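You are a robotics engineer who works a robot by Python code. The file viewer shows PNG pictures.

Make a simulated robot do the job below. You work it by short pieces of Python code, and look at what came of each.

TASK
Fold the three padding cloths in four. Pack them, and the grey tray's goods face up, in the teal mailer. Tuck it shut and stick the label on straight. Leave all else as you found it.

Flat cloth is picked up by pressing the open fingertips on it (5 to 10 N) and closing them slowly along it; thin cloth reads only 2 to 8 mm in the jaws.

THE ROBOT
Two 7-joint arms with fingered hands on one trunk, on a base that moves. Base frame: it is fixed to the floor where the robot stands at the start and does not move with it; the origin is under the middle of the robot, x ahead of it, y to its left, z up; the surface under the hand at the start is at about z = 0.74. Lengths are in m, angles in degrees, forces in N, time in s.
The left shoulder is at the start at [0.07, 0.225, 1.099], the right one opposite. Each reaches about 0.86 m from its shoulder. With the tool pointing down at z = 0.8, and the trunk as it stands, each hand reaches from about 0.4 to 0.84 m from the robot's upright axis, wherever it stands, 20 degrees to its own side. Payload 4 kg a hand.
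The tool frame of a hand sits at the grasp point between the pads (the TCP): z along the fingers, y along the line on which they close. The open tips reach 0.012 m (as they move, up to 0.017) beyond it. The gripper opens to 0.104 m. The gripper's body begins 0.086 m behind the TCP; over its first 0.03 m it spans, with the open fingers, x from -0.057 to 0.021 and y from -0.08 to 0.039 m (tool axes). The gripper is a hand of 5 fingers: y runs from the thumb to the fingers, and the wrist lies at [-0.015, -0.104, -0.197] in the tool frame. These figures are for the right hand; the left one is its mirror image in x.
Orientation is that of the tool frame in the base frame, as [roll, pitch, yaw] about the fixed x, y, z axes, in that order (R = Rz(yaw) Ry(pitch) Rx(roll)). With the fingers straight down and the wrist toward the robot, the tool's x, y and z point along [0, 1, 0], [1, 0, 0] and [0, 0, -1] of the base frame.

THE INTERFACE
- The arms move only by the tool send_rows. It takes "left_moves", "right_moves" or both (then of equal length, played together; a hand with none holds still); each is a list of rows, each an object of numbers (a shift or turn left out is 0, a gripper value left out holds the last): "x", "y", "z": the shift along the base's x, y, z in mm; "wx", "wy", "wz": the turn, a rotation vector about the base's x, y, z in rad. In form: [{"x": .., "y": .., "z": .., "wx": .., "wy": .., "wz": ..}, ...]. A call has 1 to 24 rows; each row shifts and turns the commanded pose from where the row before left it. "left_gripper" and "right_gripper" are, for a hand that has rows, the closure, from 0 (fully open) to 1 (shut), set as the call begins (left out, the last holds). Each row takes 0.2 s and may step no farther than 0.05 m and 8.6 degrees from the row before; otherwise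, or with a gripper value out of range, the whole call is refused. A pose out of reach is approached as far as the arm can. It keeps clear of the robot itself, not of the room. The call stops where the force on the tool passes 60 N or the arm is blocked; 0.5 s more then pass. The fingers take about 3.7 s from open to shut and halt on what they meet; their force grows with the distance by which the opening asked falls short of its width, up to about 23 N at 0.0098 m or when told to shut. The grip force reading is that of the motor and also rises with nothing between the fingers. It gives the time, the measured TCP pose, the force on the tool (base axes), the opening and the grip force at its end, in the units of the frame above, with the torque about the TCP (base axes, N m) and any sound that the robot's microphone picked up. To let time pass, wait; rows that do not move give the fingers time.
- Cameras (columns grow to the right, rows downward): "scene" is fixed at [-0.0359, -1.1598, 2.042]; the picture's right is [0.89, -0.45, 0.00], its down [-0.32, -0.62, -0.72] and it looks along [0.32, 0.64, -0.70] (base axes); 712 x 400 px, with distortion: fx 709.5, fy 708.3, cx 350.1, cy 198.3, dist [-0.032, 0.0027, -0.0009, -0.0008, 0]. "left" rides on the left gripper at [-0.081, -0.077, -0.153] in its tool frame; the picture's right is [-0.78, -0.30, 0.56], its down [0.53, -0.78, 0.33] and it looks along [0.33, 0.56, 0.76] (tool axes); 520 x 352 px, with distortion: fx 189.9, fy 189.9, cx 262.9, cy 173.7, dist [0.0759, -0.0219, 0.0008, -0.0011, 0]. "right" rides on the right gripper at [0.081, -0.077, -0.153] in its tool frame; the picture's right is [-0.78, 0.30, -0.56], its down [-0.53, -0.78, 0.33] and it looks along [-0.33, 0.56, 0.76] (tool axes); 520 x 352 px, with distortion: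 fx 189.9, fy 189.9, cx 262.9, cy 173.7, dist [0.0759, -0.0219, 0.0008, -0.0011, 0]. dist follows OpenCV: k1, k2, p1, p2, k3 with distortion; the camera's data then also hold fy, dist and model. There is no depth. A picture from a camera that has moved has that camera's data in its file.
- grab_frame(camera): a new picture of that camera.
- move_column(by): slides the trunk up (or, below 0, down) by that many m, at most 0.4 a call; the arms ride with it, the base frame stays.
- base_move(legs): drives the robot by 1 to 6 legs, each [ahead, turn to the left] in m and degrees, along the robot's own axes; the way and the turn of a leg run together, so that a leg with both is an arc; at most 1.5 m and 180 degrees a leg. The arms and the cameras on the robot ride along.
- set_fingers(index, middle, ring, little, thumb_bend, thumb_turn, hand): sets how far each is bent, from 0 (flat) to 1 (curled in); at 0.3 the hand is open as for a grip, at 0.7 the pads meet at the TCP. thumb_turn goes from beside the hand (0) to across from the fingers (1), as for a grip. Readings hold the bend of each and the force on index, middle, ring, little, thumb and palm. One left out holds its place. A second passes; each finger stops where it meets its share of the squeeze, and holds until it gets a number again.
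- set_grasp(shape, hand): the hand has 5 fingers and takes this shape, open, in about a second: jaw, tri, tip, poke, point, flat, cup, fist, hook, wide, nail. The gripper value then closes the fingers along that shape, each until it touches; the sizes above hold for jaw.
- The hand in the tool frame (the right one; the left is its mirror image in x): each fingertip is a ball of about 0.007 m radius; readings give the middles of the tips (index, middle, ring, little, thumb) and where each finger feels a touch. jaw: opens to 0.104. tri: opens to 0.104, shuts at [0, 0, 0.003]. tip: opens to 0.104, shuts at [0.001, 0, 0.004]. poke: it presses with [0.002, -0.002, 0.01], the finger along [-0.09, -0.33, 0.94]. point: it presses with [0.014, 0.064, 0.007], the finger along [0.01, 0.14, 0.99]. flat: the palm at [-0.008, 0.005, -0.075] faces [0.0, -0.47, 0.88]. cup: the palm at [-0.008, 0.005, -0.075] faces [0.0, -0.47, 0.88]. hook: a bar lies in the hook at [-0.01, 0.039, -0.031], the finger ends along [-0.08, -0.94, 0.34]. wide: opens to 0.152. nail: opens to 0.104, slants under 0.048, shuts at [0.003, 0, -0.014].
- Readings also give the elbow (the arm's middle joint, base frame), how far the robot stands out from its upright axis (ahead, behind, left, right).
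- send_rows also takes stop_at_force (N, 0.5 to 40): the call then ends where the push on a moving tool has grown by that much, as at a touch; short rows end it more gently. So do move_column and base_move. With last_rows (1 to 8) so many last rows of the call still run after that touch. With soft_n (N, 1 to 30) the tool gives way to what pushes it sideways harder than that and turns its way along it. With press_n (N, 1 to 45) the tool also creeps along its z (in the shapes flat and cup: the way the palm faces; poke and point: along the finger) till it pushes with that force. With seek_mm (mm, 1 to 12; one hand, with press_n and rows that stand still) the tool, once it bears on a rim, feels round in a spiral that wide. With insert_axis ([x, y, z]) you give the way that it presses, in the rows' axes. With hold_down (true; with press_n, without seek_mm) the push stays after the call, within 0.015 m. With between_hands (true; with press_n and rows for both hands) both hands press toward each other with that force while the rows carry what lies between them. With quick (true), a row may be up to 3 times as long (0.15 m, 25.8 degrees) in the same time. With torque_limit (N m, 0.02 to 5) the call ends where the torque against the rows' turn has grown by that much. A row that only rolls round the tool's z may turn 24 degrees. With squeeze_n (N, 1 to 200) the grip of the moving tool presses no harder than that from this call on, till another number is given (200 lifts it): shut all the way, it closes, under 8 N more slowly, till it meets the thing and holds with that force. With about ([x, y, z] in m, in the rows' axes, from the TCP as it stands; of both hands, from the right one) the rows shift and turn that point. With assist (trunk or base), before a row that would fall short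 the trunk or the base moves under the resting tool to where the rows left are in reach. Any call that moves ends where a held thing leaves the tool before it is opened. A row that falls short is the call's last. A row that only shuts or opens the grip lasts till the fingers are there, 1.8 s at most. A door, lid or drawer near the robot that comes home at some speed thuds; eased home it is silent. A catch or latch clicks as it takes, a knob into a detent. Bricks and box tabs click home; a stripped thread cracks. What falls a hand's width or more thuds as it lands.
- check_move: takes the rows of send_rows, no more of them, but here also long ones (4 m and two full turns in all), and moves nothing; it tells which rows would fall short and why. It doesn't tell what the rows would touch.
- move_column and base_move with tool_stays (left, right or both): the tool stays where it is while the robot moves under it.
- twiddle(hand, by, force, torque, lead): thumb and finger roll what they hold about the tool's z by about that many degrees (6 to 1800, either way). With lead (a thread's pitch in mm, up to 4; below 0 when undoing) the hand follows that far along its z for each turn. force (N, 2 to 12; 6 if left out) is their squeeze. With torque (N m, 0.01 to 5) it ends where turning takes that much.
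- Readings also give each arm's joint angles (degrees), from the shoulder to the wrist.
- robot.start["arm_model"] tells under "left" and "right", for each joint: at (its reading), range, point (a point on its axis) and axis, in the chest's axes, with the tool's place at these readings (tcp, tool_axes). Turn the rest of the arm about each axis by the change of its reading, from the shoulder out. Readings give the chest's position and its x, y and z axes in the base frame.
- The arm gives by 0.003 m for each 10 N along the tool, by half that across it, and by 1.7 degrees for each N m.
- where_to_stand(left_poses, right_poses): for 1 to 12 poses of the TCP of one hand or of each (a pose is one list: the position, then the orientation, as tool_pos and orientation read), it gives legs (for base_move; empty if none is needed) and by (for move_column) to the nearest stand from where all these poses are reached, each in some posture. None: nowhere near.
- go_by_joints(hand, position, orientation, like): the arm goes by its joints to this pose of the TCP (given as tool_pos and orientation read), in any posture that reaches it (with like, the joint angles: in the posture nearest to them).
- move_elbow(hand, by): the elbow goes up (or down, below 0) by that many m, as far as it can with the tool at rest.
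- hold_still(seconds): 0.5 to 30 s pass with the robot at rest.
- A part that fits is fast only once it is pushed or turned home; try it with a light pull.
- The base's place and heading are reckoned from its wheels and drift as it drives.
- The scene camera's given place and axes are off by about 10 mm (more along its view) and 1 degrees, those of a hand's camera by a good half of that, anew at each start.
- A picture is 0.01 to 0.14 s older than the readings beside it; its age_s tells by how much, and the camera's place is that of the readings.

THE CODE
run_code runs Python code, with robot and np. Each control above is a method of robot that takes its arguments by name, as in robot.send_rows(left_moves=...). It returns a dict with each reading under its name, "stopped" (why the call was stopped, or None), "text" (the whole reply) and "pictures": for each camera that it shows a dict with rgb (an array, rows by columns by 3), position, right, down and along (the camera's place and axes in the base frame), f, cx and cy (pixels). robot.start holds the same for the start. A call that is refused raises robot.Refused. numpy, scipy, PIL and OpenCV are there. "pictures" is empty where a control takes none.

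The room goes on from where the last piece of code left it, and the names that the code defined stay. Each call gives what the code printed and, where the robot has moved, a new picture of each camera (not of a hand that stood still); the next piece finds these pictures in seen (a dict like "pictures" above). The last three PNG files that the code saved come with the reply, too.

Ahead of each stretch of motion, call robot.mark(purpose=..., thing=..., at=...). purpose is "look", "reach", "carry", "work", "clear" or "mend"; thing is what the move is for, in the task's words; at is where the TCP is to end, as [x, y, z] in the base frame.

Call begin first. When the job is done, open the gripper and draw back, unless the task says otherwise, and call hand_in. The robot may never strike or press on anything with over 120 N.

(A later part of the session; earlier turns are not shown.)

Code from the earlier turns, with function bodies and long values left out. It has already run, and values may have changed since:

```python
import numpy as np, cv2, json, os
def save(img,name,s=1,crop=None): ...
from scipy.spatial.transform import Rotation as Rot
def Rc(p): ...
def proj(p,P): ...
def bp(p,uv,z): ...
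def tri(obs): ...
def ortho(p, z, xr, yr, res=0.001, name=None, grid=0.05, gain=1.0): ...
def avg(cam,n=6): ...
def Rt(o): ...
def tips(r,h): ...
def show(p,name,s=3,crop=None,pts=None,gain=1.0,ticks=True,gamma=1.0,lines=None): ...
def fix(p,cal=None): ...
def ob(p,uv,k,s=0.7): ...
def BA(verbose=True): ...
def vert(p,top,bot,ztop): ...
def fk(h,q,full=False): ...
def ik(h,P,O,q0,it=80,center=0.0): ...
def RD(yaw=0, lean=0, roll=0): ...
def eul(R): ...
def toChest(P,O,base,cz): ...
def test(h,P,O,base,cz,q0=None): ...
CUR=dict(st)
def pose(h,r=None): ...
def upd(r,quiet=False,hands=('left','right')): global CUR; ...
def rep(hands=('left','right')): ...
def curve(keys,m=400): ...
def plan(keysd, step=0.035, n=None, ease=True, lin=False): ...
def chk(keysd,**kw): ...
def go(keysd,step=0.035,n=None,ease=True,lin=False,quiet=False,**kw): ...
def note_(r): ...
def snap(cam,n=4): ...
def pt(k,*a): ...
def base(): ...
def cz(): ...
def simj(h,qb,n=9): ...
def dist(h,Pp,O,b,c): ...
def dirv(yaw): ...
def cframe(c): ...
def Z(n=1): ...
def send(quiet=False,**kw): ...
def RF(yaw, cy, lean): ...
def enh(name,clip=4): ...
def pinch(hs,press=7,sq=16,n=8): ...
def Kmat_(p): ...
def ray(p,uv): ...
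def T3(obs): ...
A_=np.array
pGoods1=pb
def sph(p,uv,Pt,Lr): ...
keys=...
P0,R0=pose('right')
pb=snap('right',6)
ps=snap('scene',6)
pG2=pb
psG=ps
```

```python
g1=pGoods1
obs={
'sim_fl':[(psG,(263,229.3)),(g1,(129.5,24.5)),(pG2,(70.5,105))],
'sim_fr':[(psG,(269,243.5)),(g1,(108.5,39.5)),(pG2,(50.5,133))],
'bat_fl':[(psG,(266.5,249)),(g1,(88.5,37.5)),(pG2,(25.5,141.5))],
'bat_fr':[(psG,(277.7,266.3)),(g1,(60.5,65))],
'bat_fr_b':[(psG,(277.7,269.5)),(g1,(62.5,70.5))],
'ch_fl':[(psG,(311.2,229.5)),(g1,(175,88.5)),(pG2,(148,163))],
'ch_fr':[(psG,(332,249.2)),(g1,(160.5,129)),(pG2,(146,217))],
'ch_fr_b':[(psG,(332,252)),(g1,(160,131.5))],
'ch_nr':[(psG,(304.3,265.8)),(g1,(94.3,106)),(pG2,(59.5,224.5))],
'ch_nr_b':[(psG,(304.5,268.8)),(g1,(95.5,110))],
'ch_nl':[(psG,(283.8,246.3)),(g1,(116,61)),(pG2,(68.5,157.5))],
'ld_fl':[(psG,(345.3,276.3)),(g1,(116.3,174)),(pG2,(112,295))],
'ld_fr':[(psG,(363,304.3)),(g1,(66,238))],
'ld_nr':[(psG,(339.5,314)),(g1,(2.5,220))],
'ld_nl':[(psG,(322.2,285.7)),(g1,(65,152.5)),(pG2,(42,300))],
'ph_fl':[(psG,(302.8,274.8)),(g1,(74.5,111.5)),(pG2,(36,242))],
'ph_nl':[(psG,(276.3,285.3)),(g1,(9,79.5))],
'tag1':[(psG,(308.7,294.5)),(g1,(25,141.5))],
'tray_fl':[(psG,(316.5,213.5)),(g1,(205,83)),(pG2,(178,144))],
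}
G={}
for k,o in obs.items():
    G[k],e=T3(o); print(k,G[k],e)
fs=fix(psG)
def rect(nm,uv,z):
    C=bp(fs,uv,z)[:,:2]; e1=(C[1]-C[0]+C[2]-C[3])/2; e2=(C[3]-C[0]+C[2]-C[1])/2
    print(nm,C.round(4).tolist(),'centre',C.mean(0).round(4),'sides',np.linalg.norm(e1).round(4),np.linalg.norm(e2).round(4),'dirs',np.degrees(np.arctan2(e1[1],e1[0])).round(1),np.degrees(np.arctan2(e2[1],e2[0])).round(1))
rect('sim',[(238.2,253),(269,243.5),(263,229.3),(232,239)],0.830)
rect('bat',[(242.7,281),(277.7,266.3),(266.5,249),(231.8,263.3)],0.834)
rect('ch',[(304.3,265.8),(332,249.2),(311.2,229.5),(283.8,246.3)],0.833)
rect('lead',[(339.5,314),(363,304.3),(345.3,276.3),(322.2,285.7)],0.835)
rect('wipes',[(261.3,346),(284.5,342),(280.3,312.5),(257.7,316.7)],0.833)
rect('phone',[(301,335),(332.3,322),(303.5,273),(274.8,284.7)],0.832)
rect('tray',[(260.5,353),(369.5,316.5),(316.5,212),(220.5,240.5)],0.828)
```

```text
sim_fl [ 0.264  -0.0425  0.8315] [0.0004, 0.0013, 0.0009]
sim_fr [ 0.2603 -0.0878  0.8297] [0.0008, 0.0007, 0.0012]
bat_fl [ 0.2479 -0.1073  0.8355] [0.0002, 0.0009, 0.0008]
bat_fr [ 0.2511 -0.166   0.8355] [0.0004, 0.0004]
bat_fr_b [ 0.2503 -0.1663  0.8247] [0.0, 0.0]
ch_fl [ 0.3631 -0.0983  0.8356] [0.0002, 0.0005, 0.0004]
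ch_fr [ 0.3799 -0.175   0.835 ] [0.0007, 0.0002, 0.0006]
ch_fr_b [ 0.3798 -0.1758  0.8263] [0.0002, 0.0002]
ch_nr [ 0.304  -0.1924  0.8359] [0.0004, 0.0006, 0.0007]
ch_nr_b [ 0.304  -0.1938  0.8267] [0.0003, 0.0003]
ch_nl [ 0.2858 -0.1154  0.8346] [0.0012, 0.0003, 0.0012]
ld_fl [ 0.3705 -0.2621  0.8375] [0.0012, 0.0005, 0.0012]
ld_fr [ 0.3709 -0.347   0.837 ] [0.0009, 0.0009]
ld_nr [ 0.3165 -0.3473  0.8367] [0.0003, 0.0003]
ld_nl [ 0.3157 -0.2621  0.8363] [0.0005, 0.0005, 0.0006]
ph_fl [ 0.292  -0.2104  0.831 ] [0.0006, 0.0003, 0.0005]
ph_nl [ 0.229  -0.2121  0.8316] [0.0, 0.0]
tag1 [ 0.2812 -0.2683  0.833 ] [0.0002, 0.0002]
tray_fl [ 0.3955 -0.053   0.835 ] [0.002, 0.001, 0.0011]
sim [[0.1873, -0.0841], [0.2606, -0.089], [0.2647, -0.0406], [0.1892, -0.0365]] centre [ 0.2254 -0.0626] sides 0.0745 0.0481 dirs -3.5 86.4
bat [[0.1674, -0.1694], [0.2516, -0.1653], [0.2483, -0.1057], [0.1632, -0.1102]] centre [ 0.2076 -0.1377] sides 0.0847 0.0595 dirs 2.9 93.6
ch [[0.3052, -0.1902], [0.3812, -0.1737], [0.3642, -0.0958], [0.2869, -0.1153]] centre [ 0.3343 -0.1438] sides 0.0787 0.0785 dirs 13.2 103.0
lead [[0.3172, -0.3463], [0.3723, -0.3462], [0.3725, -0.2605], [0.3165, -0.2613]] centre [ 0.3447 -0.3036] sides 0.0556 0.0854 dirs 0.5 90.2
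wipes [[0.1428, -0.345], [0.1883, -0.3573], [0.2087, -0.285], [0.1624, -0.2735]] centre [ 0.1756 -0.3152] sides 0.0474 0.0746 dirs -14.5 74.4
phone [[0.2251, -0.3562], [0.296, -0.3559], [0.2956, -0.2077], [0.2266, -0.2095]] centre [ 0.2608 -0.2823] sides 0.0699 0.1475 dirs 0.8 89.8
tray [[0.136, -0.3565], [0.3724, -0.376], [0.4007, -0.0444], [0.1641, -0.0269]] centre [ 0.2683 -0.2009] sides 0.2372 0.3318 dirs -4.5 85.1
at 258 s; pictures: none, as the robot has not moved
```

```python
ZF=0.825
keys={'right':[(A_([0.36,-0.235,0.96]),RD(35)),(A_([0.272,-0.268,0.905]),RD(4)),(A_([0.2605,-0.272,0.868]),RD(0.5))]}
chk(keys,step=0.04)
for Pp,O in [((0.26,-0.272,0.837),RD(0.5)),((0.52,-0.18,0.87),RD(-4.5)),((0.333,-0.145,0.837),RD(103)),((0.207,-0.139,0.837),RD(93)),((0.343,-0.30,0.837),RD(0)),((0.18,-0.30,0.837),RD(-15)),((0.225,-0.06,0.837),RD(-3.5))]:
    t_=test('right',Pp,O,base(),cz()); print(Pp,t_,dist('right',Pp,O,base(),cz()))
```

```text
11 rows: every row is in reach
right fingertips at the last pose, as now bent (base frame): [[0.288, -0.265, 0.864], [0.287, -0.282, 0.864], [0.289, -0.299, 0.868], [0.29, -0.314, 0.88], [0.233, -0.271, 0.865]]
(0.26, -0.272, 0.837) (array([ -34.,    5.,   61.,  108., -121.,   68.,  130.]), np.float64(0.0), array([-0.1 , -0.27, -0.28]), 28) 0.408
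(0.52, -0.18, 0.87) (array([  4.,  78., -39., 101.,  31., -34.,  61.]), np.float64(0.0), array([ 0.09, -0.54, -0.08]), 43) 0.439
(0.333, -0.145, 0.837) (array([  9.,  85., -57.,  96., -53.,  49.,  64.]), np.float64(0.0), array([ 0.09, -0.55, -0.05]), 48) 0.458
(0.207, -0.139, 0.837) (array([ -4.,  97., -71., 112., -18.,  23.,  32.]), np.float64(0.0), array([ 0.08, -0.55,  0.02]), 32) 0.392
(0.343, -0.3, 0.837) (array([-30.,  19.,  51.,  99.,  57., -62., -39.]), np.float64(0.0), array([-0.07, -0.35, -0.27]), 36) 0.446
(0.18, -0.3, 0.837) (array([ -34.,   -4.,   73.,  109., -121.,   68.,  131.]), np.float64(0.0), array([-0.11, -0.22, -0.28]), 19) 0.406
(0.225, -0.06, 0.837) (array([-17.,  79., -71., 134., -39., -67., 118.]), np.float64(0.0), array([ 0.05, -0.55, -0.08]), 10) 0.287
at 258 s; pictures: scene
```

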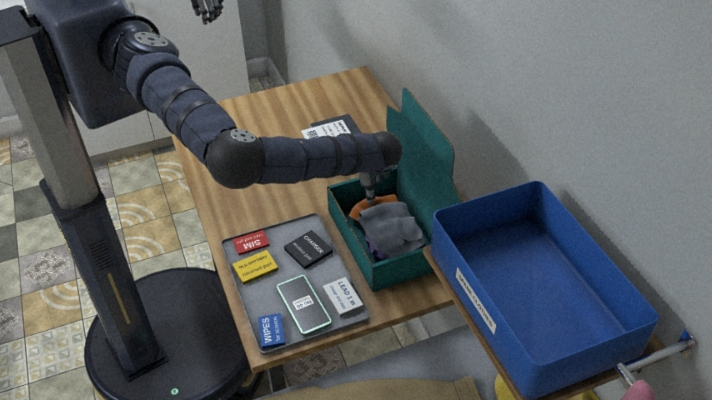

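```python
robot.mark(purpose="reach",thing="phone (grey tray's goods)",at=[0.2605,-0.272,0.837])
r=go(keys,step=0.04,right_gripper=0.25)
pa=snap('right',5); ps=snap('scene',3)
print(CUR['right_fingertips'])
TP=tips(CUR,'right'); print(np.round(TP,4))
pp=[np.r_[t[:2],0.832] for t in TP]
show(fix(pa),'a.png',s=3,gamma=0.7,pts=pp,lines=[[(0.2255,-0.2095,0.832),(0.2255,-0.356,0.832),(0.2955,-0.356,0.832),(0.2955,-0.2095,0.832),(0.2255,-0.2095,0.832)]])
_=ortho(fix(pa),0.833,(0.12,0.42),(-0.39,-0.15),0.0003,'o.png',grid=0.02)
```

```text
t 261.1 stopped None base [0.0044, 0.2216, 8.5] cz 1.3085 {}
  right [0.2605, -0.2712, 0.8669] [179.9, -0.2, 90.4] F [0.6, 0.4, -1.2] w 0.0768 gf 0.1 ff [0.0, 0.0, 0.1, 0.1, 0.0, 0.0] q [78.2, 121.0, -139.5, 113.3, 132.0, 7.0, -58.6] el [-0.01, -0.303, 1.326]
  >> right joints allow a turn about the tool's z of: [40.0, -200.0]
[[0.0058, 0.0462, 0.004], [-0.0115, 0.0459, 0.004], [-0.0283, 0.0459, 0.0009], [-0.0427, 0.0452, -0.0141], [-0.0006, -0.0475, 0.0025]]
[[ 0.3067 -0.2651  0.863 ]
 [ 0.3065 -0.2824  0.8629]
 [ 0.3066 -0.2992  0.866 ]
 [ 0.306  -0.3136  0.8809]
 [ 0.213  -0.2721  0.8643]]
at 261 s; pictures: scene, right, a.png, o.png
```

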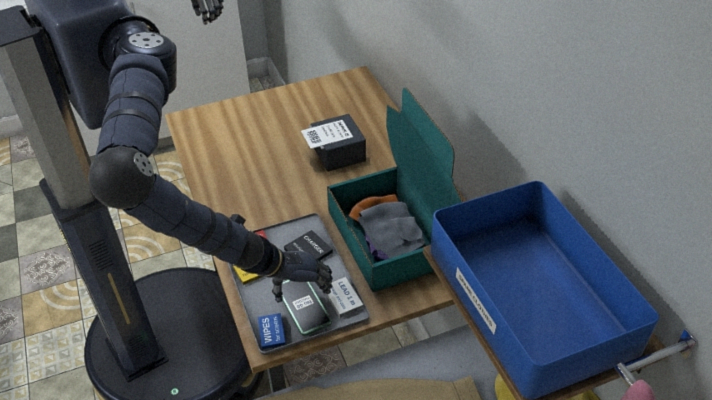

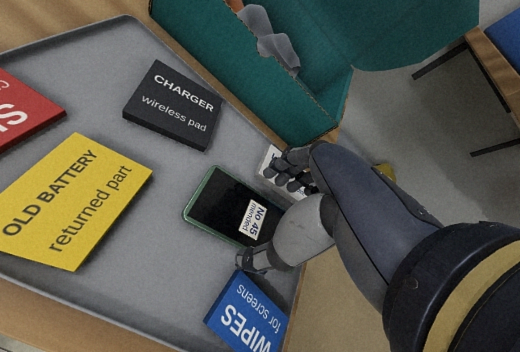

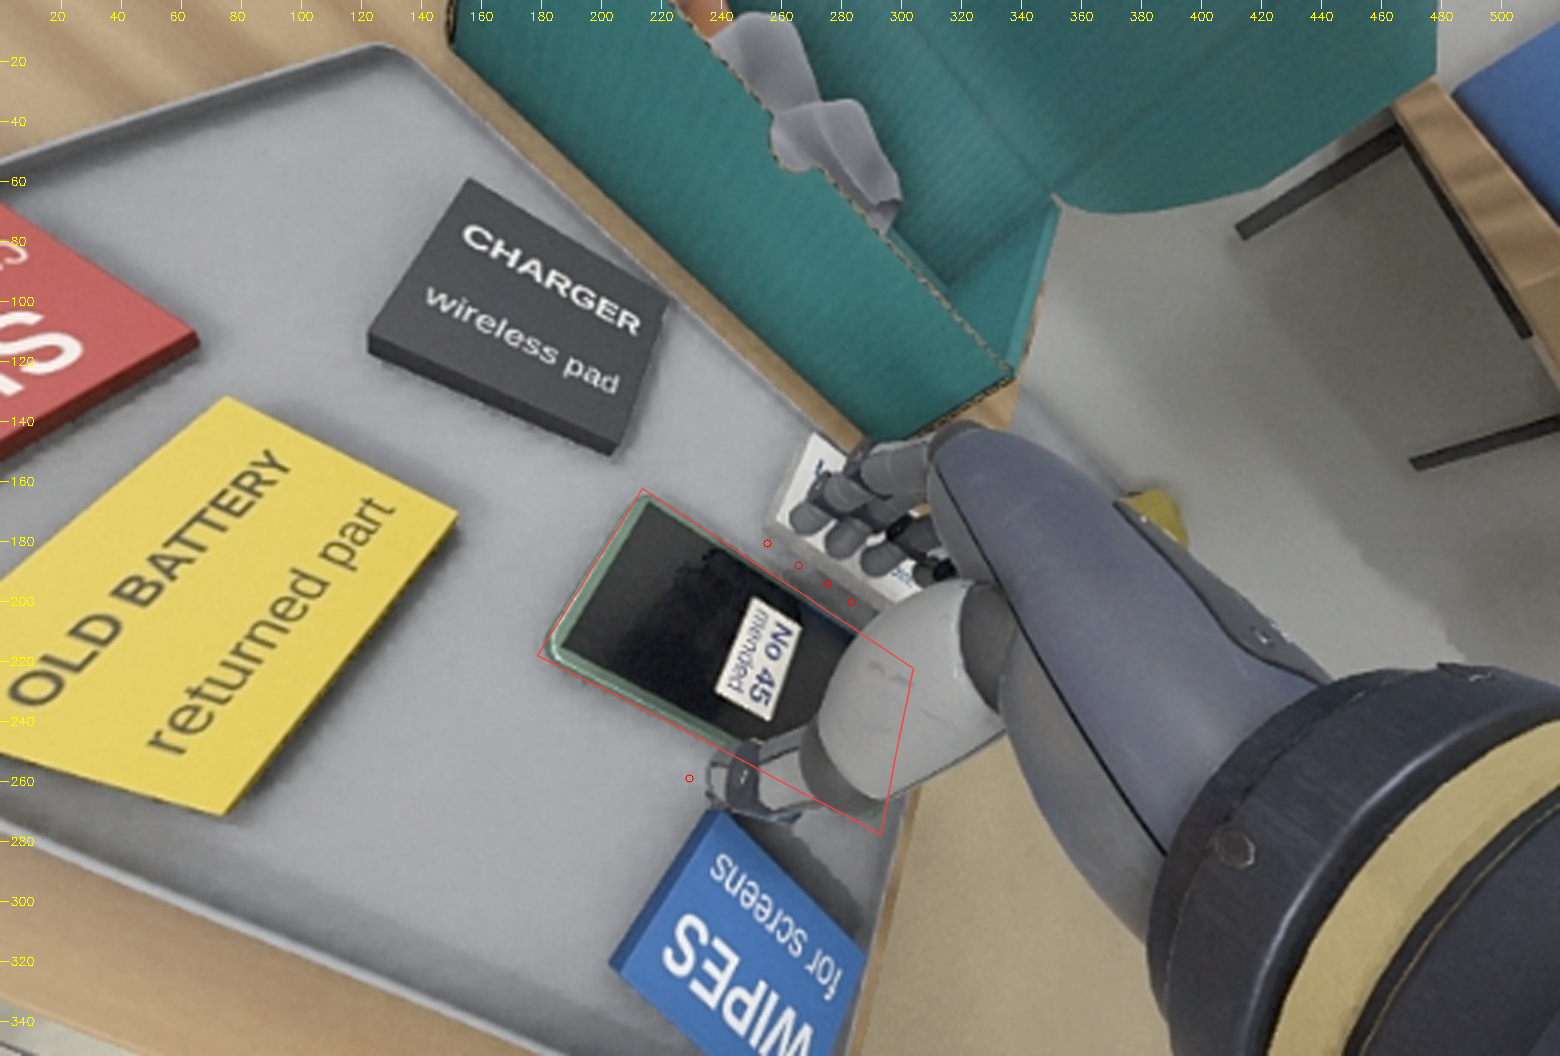

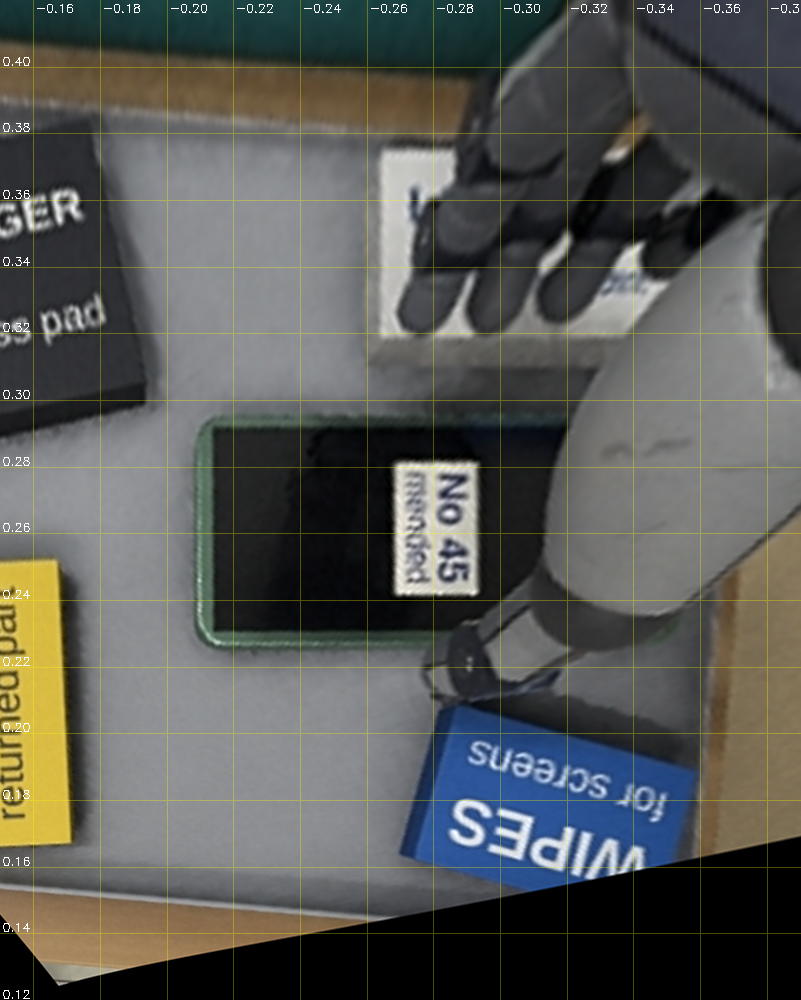

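```python
def grab(h,Pg,Rg,sq,press=3,n=5):
    r=go({h:[(A_(Pg),Rg)]},step=0.012,quiet=True); print('down',CUR[h+'_tool_pos'],CUR[h+'_ft_force'],r['stopped'])
    r=send(True,**{h+'_moves':Z(3)},press_n=press); print('touch',CUR[h+'_tool_pos'],CUR[h+'_ft_force'],r['stopped'])
    return r
def shut(h,sq,n=4):
    r=send(**{h+'_moves':Z(n),h+'_gripper':1.0},squeeze_n=sq); print(CUR[h+'_fingertips']); return r
grab('right',[0.2598,-0.272,0.8385],RD(0.5),14)
pa=snap('right',2)
show(fix(pa),'a.png',s=6,crop=(180,130,340,300),gamma=0.7)
```

```text
down [0.2608, -0.2723, 0.8391] [0.1, -0.7, -0.6] None
touch [0.2599, -0.272, 0.8366] [-0.2, 0.3, 0.8] None
at 263 s; pictures: scene, right, a.png
```

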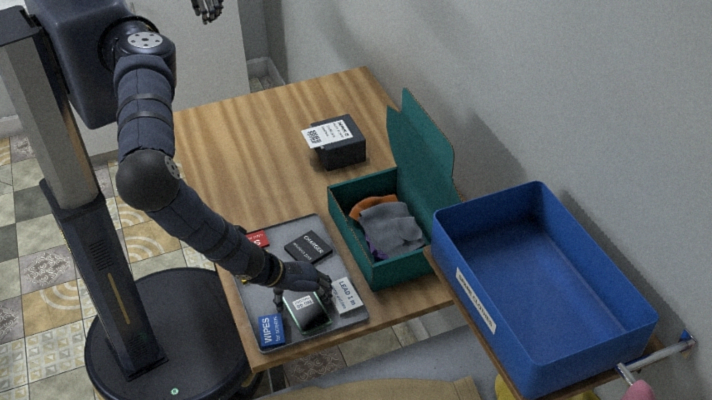

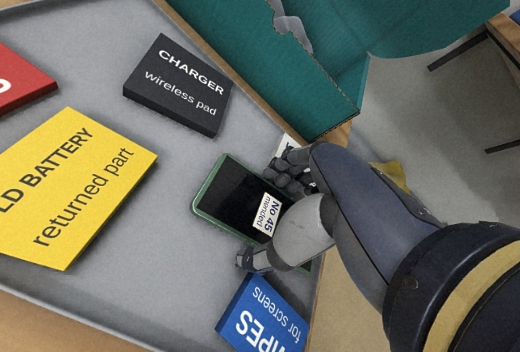

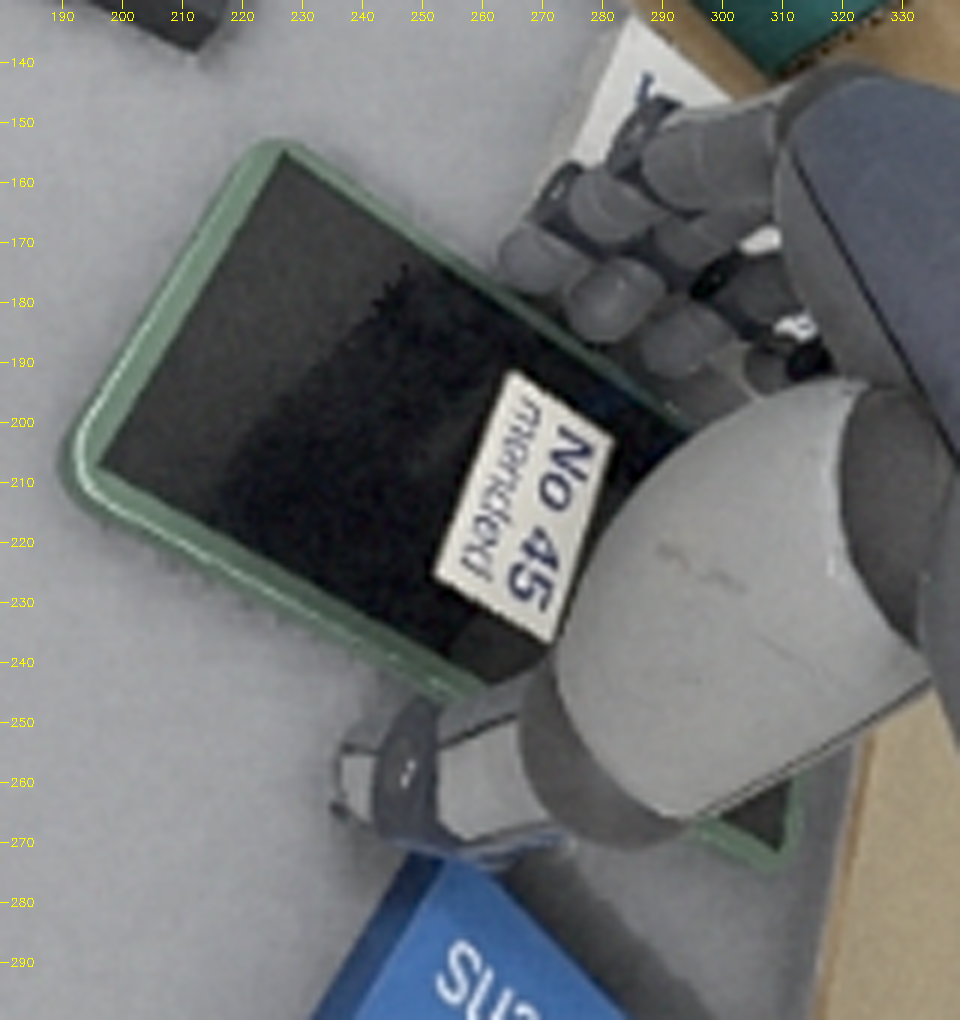

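```python
wv=Rot.from_matrix(RD(0.5,-1)@pose('right')[1].T).as_rotvec()
r=send(True,right_moves=[dict(z=-1,wx=float(wv[0]),wy=float(wv[1]),wz=float(wv[2]))]+Z(2),press_n=3); print(CUR['right_tool_pos'],CUR['right_ft_force'])
r=shut('right',14,n=4)
pa=snap('right',2)
show(fix(pa),'a.png',s=6,crop=(180,130,340,300),gamma=0.7)
```

```text
[0.2604, -0.272, 0.8356] [0.7, -0.6, 5.0]
t 266.5 stopped None base [0.0044, 0.2216, 8.5] cz 1.3088 {}
  right [0.2594, -0.2719, 0.8355] [179.5, 0.0, 90.3] F [-1.5, 0.8, 5.5] w 0.063 gf 14.3 ff [7.4, 4.5, 1.1, 0.1, 17.5, 0.0] q [75.0, 110.8, -146.3, 108.3, 108.9, 18.4, -29.9] el [0.044, -0.318, 1.32]
  >> left_mean force: [1.54, -0.36, -0.42] | right_mean force: [-0.46, 0.45, 4.9] | right_touch: [[0.0061, 0.0324, 0.004], [-0.0102, 0.0333, 0.0048], [-0.0283, 0.0333, 0.0032], -, [0.0012, -0.0402, 0.0049]] | right joints allow a turn about the tool's z of: [40.0, 0.0]
[[0.0058, 0.0376, 0.0042], [-0.011, 0.0379, 0.0049], [-0.0281, 0.0383, 0.0004], [-0.0431, 0.0409, -0.0122], [0.0004, -0.0415, 0.0035]]
at 267 s; pictures: scene, right, a.png
```

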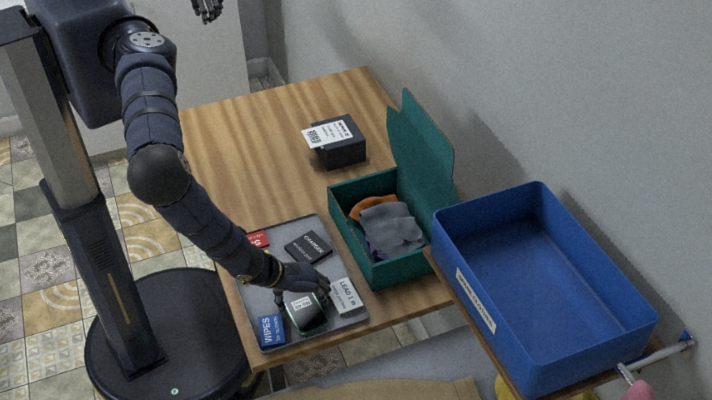

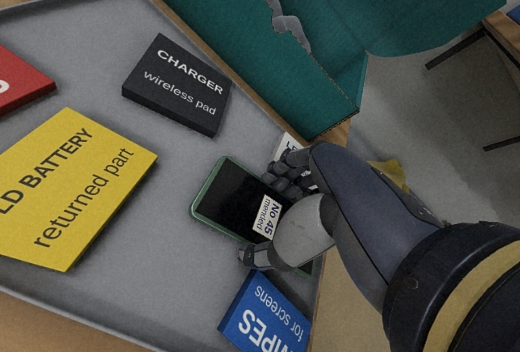

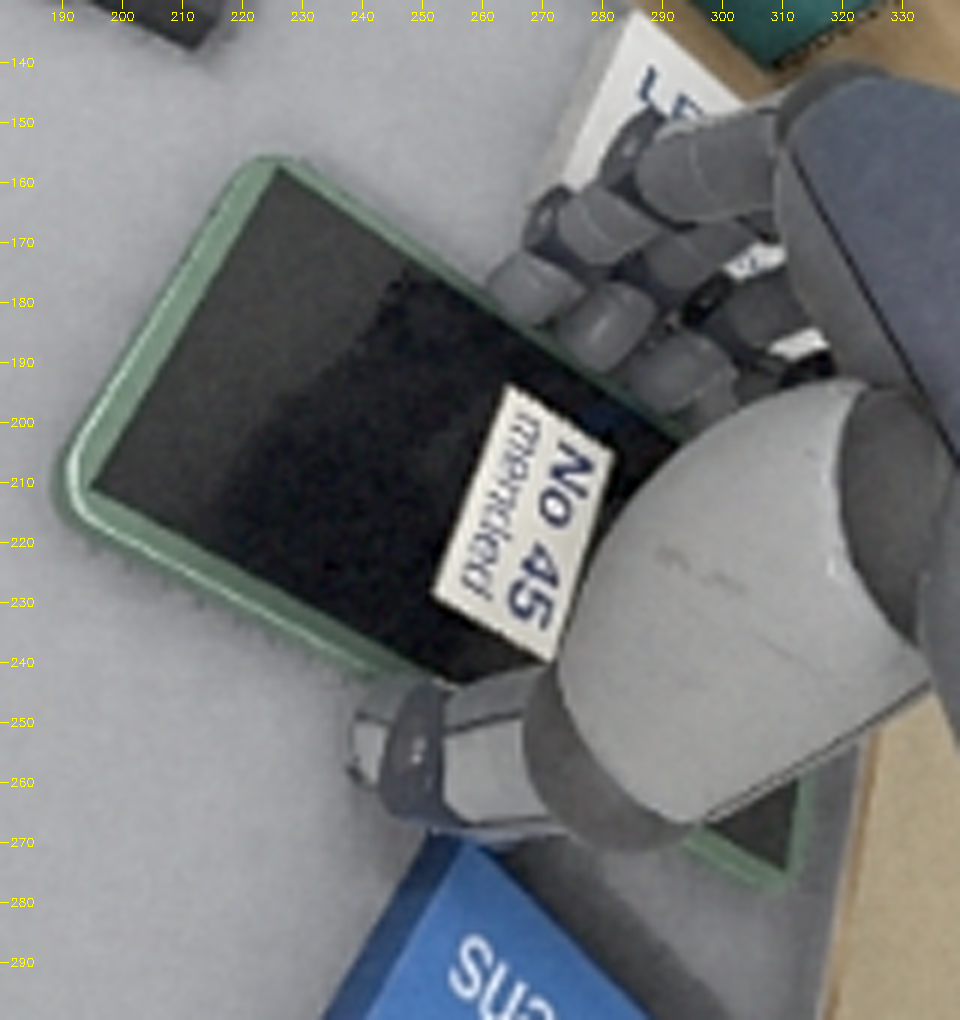

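```python
robot.mark(purpose="carry",thing="phone (grey tray's goods)",at=[0.522,-0.18,0.862])
r=send(right_moves=[dict(z=4),dict(z=8),dict(z=12),dict(z=16),dict(z=20,x=4),dict(z=16,x=8)])
print(CUR['right_fingertips'])
pa=snap('right',2); ps=snap('scene',3)
show(fix(pa),'a.png',s=6,crop=(180,130,340,300),gamma=0.7)
show(ps,'s.png',s=6,crop=(240,220,380,350),gamma=0.7)
```

```text
t 268.1 stopped None base [0.0044, 0.2216, 8.5] cz 1.3087 {}
  right [0.2729, -0.272, 0.9104] [179.3, 0.0, 90.4] F [0.9, 0.9, -3.9] w 0.063 gf 14.1 ff [7.8, 4.4, 0.9, 0.0, 13.3, 0.1] q [55.1, 118.9, -121.1, 118.5, 115.6, 12.3, -33.6] el [0.025, -0.306, 1.383]
  >> right_touch: [[0.0054, 0.0344, 0.004], [-0.0112, 0.0333, 0.0038], [-0.0274, 0.0337, 0.0043], -, [0.0002, -0.0357, 0.0028]] | right joints allow a turn about the tool's z of: [40.0, 0.0]
[[0.0058, 0.0376, 0.0042], [-0.0109, 0.0388, 0.004], [-0.0281, 0.0383, 0.0004], [-0.0431, 0.0409, -0.0122], [0.0003, -0.0409, 0.003]]
at 268 s; pictures: scene, right, a.png, s.png
```

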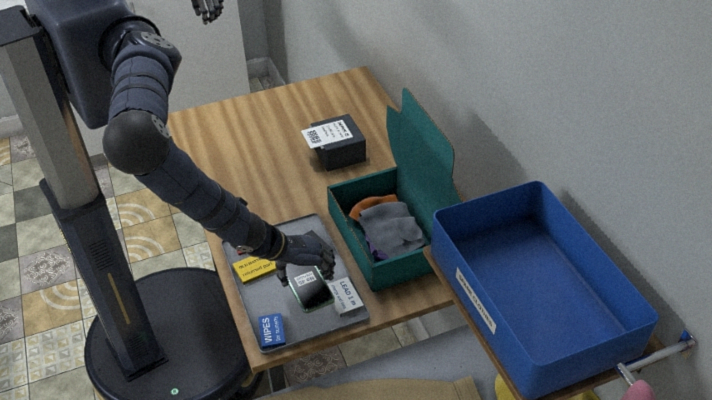

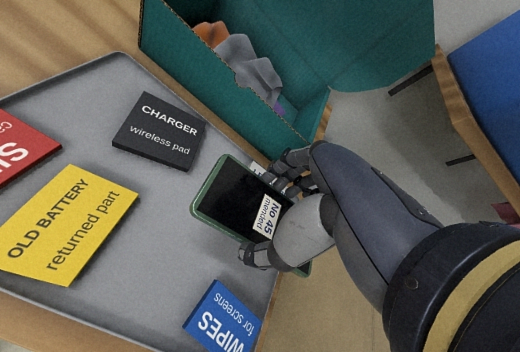

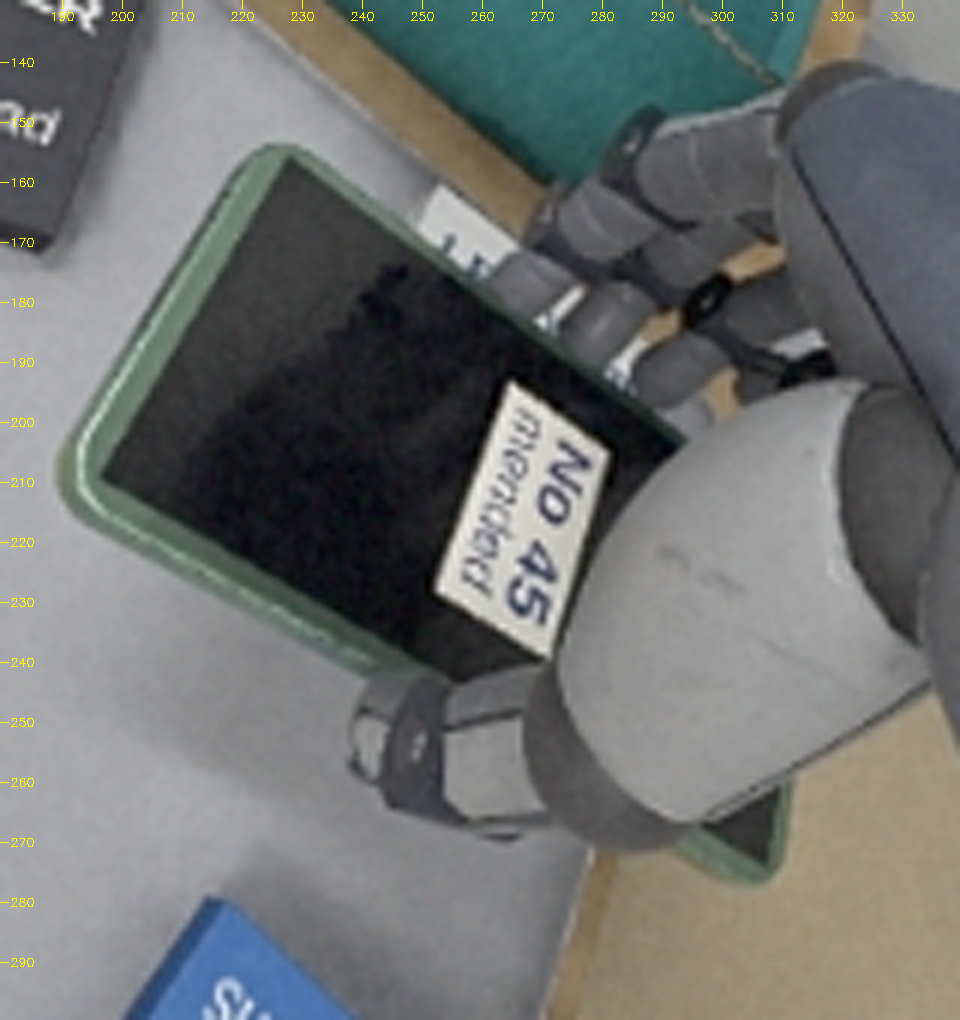

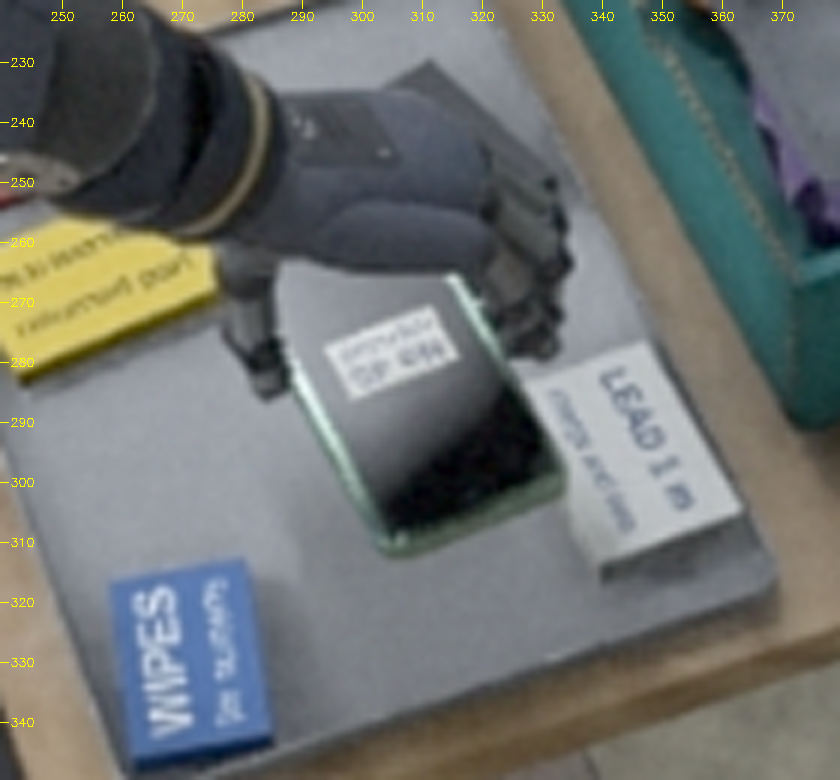

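```python
pW=pa
keys={'right':[(A_([0.33,-0.25,0.948]),RD(-1,-1)),(A_([0.44,-0.205,0.955]),RD(-3,-1)),(A_([0.512,-0.182,0.935]),RD(-4.5,-1)),(A_([0.521,-0.179,0.89]),RD(-4.5,-1))]}
chk(keys,step=0.03)
r=go(keys,step=0.03)
pa=snap('right',3); ps=snap('scene',3)
show(fix(pa),'a.png',s=2,gamma=0.6)
show(ps,'s.png',s=8,crop=(320,160,450,280),gamma=0.6)
```

```text
12 rows: every row is in reach
right fingertips at the last pose, as now bent (base frame): [[0.559, -0.176, 0.886], [0.558, -0.193, 0.886], [0.556, -0.21, 0.89], [0.558, -0.225, 0.902], [0.48, -0.176, 0.886]]
t 271.0 stopped None base [0.0044, 0.2216, 8.5] cz 1.3081 {}
  right [0.5205, -0.1792, 0.8893] [179.1, 0.0, 85.4] F [0.4, 0.2, -2.4] w 0.063 gf 14.7 ff [7.7, 4.6, 1.0, 0.1, 13.3, 0.0] q [-63.1, 128.9, -6.0, 104.2, 161.0, 28.3, -21.7] el [0.333, -0.222, 1.383]
  >> right_touch: [[0.006, 0.0337, 0.0038], [-0.0112, 0.0339, 0.004], [-0.0269, 0.0343, 0.0043], -, [-0.0006, -0.0366, 0.0029]] | right joints allow a turn about the tool's z of: [0.0, -20.0]
at 271 s; pictures: scene, right, a.png, s.png
```

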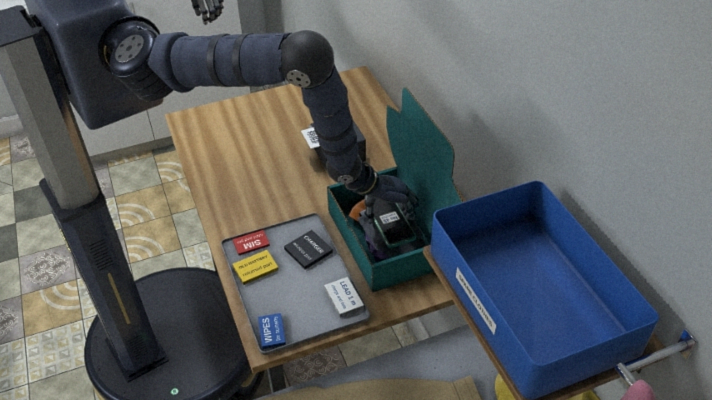

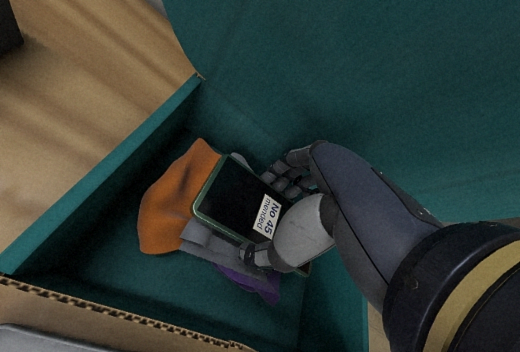

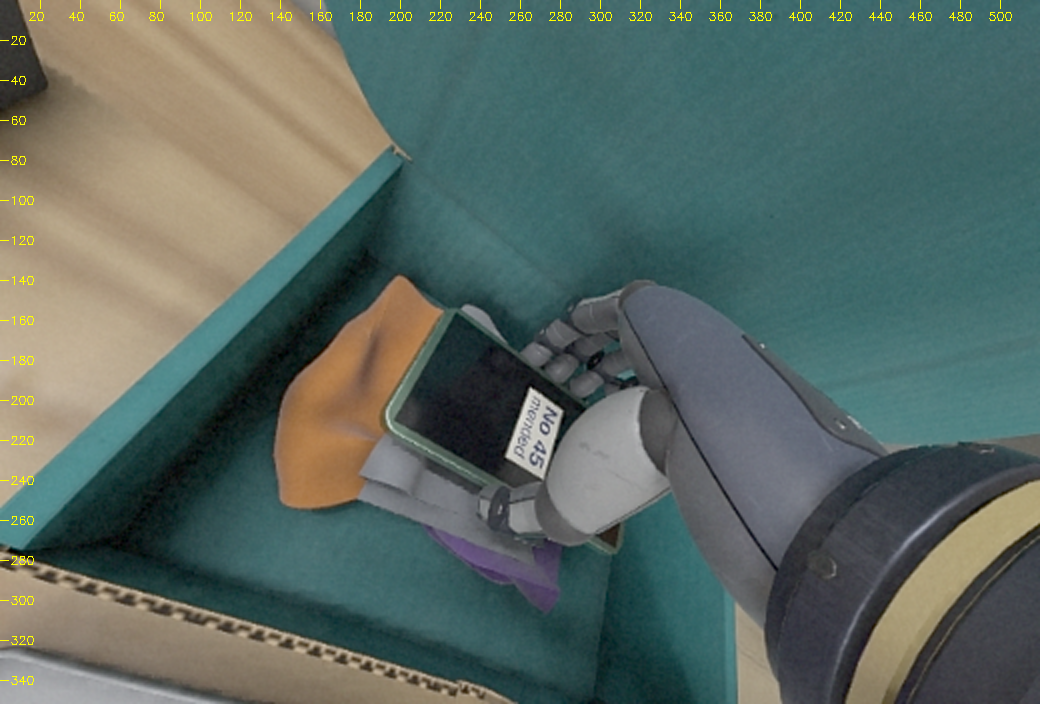

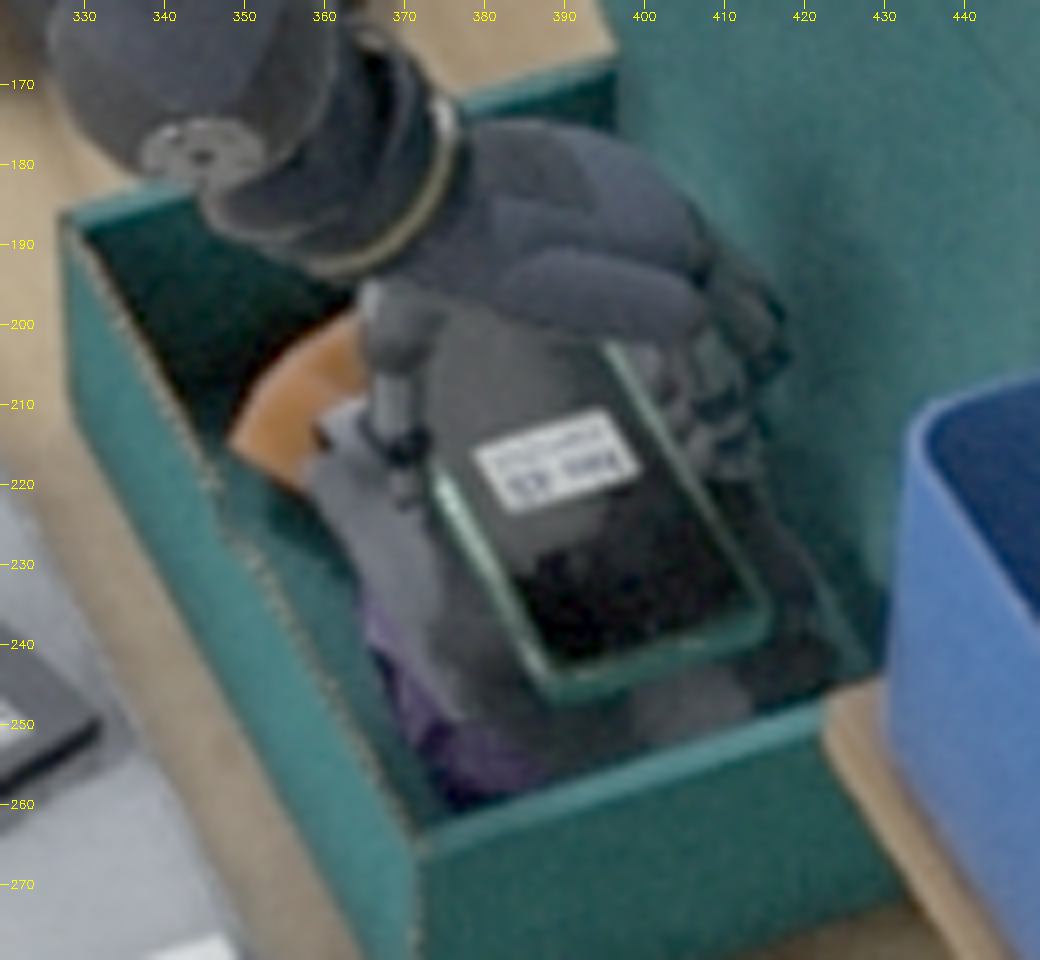

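```python
print(robot.check_move(right_moves=[dict(z=-10)]*5)['text'][:200])
r=send(right_moves=[dict(z=-8),dict(z=-8),dict(z=-7),dict(z=-6),dict(z=-5)]+Z(3),stop_at_force=6)
pa=snap('right',3); ps=snap('scene',3)
show(fix(pa),'a.png',s=4,crop=(120,110,360,330),gamma=0.6)
show(ps,'s.png',s=8,crop=(320,160,450,280),gamma=0.6)
```

```text
right hand would fall short: row 2, 3, 4, 5 (row 2: joint 1, 5 at its end (1 is at the shoulder); short by 0.007 m and 0.0 degrees; another posture of the arm reaches the last pose; with assist the ro
t 272.2 stopped None base [0.0044, 0.2216, 8.5] cz 1.3079 {}
  right [0.5212, -0.1794, 0.8768] [179.0, 0.0, 85.4] F [0.7, 0.6, -2.1] w 0.063 gf 14.3 ff [7.7, 4.5, 1.0, 0.0, 13.3, 0.0] q [-66.2, 125.0, -1.0, 102.5, 164.2, 27.7, -28.8] el [0.323, -0.235, 1.366]
  >> right_touch: [[0.0059, 0.0347, 0.0039], [-0.0111, 0.0335, 0.004], [-0.0268, 0.0348, 0.0035], -, [-0.0005, -0.0353, 0.0032]] | right hand out of reach, approached as far as the arm can: row 2 (row 2: joint 1, 5 at its end (1 is at the shoulder); short by 0.003 m and 0.0 degrees) | right joints allow a turn about the tool's z of: [0.0, -20.0]
at 272 s; pictures: scene, right, a.png, s.png
```

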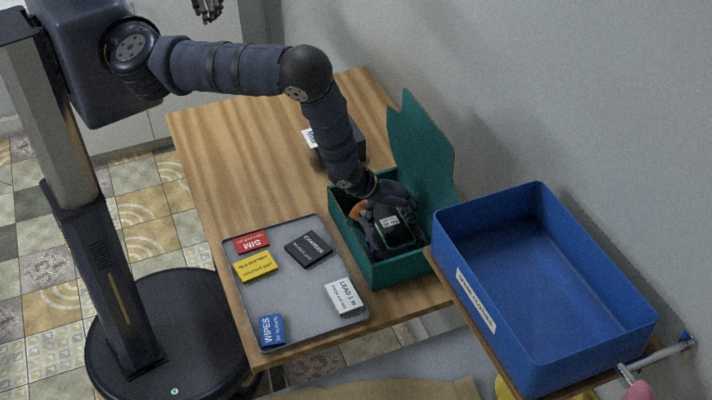

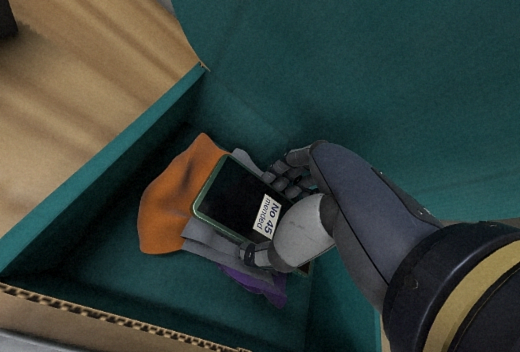

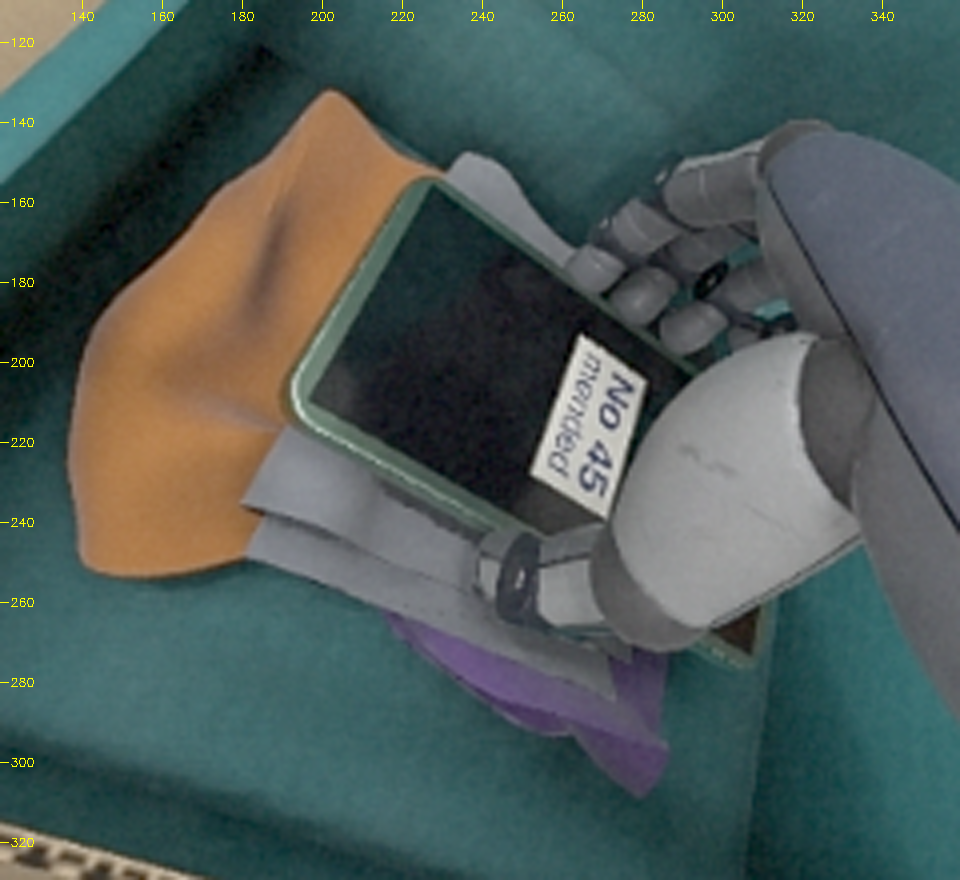

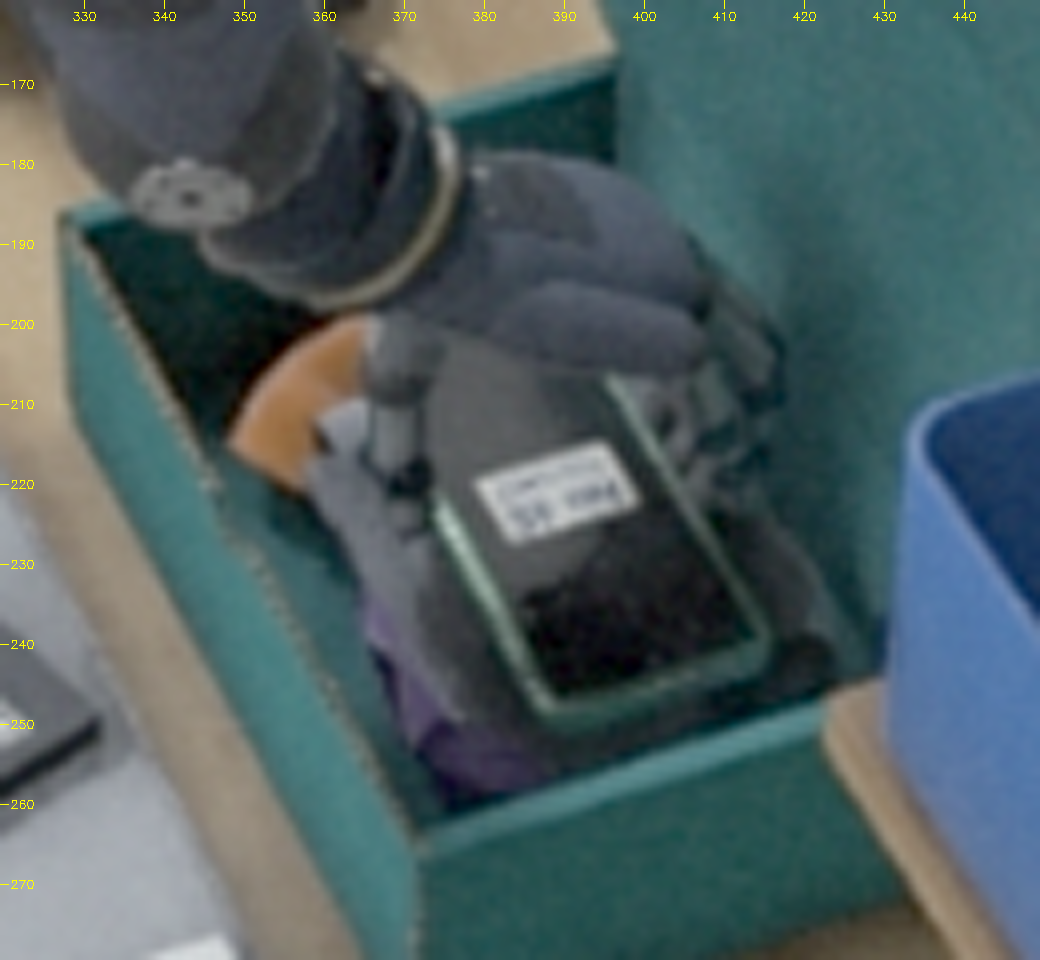

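```python
r=upd(robot.hold_still(seconds=0.5),True); note_(r)
r=upd(robot.move_column(by=-0.02,stop_at_force=6),True); rep(('right',)); note_(r)
r=upd(robot.hold_still(seconds=0.5),True); note_(r)
pa=snap('right',3); ps=snap('scene',3)
show(fix(pa),'a.png',s=4,crop=(120,110,360,330),gamma=0.6)
show(ps,'s.png',s=8,crop=(320,160,450,280),gamma=0.6)
```

```text
>> left_mean force: [1.25, 0.83, -0.06] | right_mean force: [0.66, 0.55, -2.25] | right_touch: [[0.0059, 0.0336, 0.0036], [-0.0109, 0.0341, 0.0046], [-0.027, 0.0341, 0.0048], -, [-0.0005, -0.0355, 0.0026]]
t 274.5 stopped None base [0.0044, 0.2216, 8.5] cz 1.2911 {}
  right [0.5208, -0.1797, 0.8566] [179.1, 0.0, 85.4] F [0.6, -0.2, -1.7] w 0.063 gf 14.5 ff [8.2, 4.7, 0.9, 0.0, 13.9, 0.0] q [-67.1, 124.9, -0.4, 102.1, 164.0, 27.8, -28.6] el [0.324, -0.235, 1.346]
  >> right_touch: [[0.0058, 0.0339, 0.0037], [-0.0106, 0.0346, 0.0034], [-0.0272, 0.0344, 0.0049], -, [0.0001, -0.0364, 0.0028]]
  >> left_mean force: [1.14, 0.58, 0.58] | right_mean force: [0.45, -0.18, -1.76] | right_touch: [[0.0061, 0.0342, 0.0045], [-0.0105, 0.0343, 0.0043], [-0.0264, 0.0348, 0.0046], -, [0.0008, -0.0355, 0.0032]]
at 275 s; pictures: scene, right, left, a.png, s.png
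```

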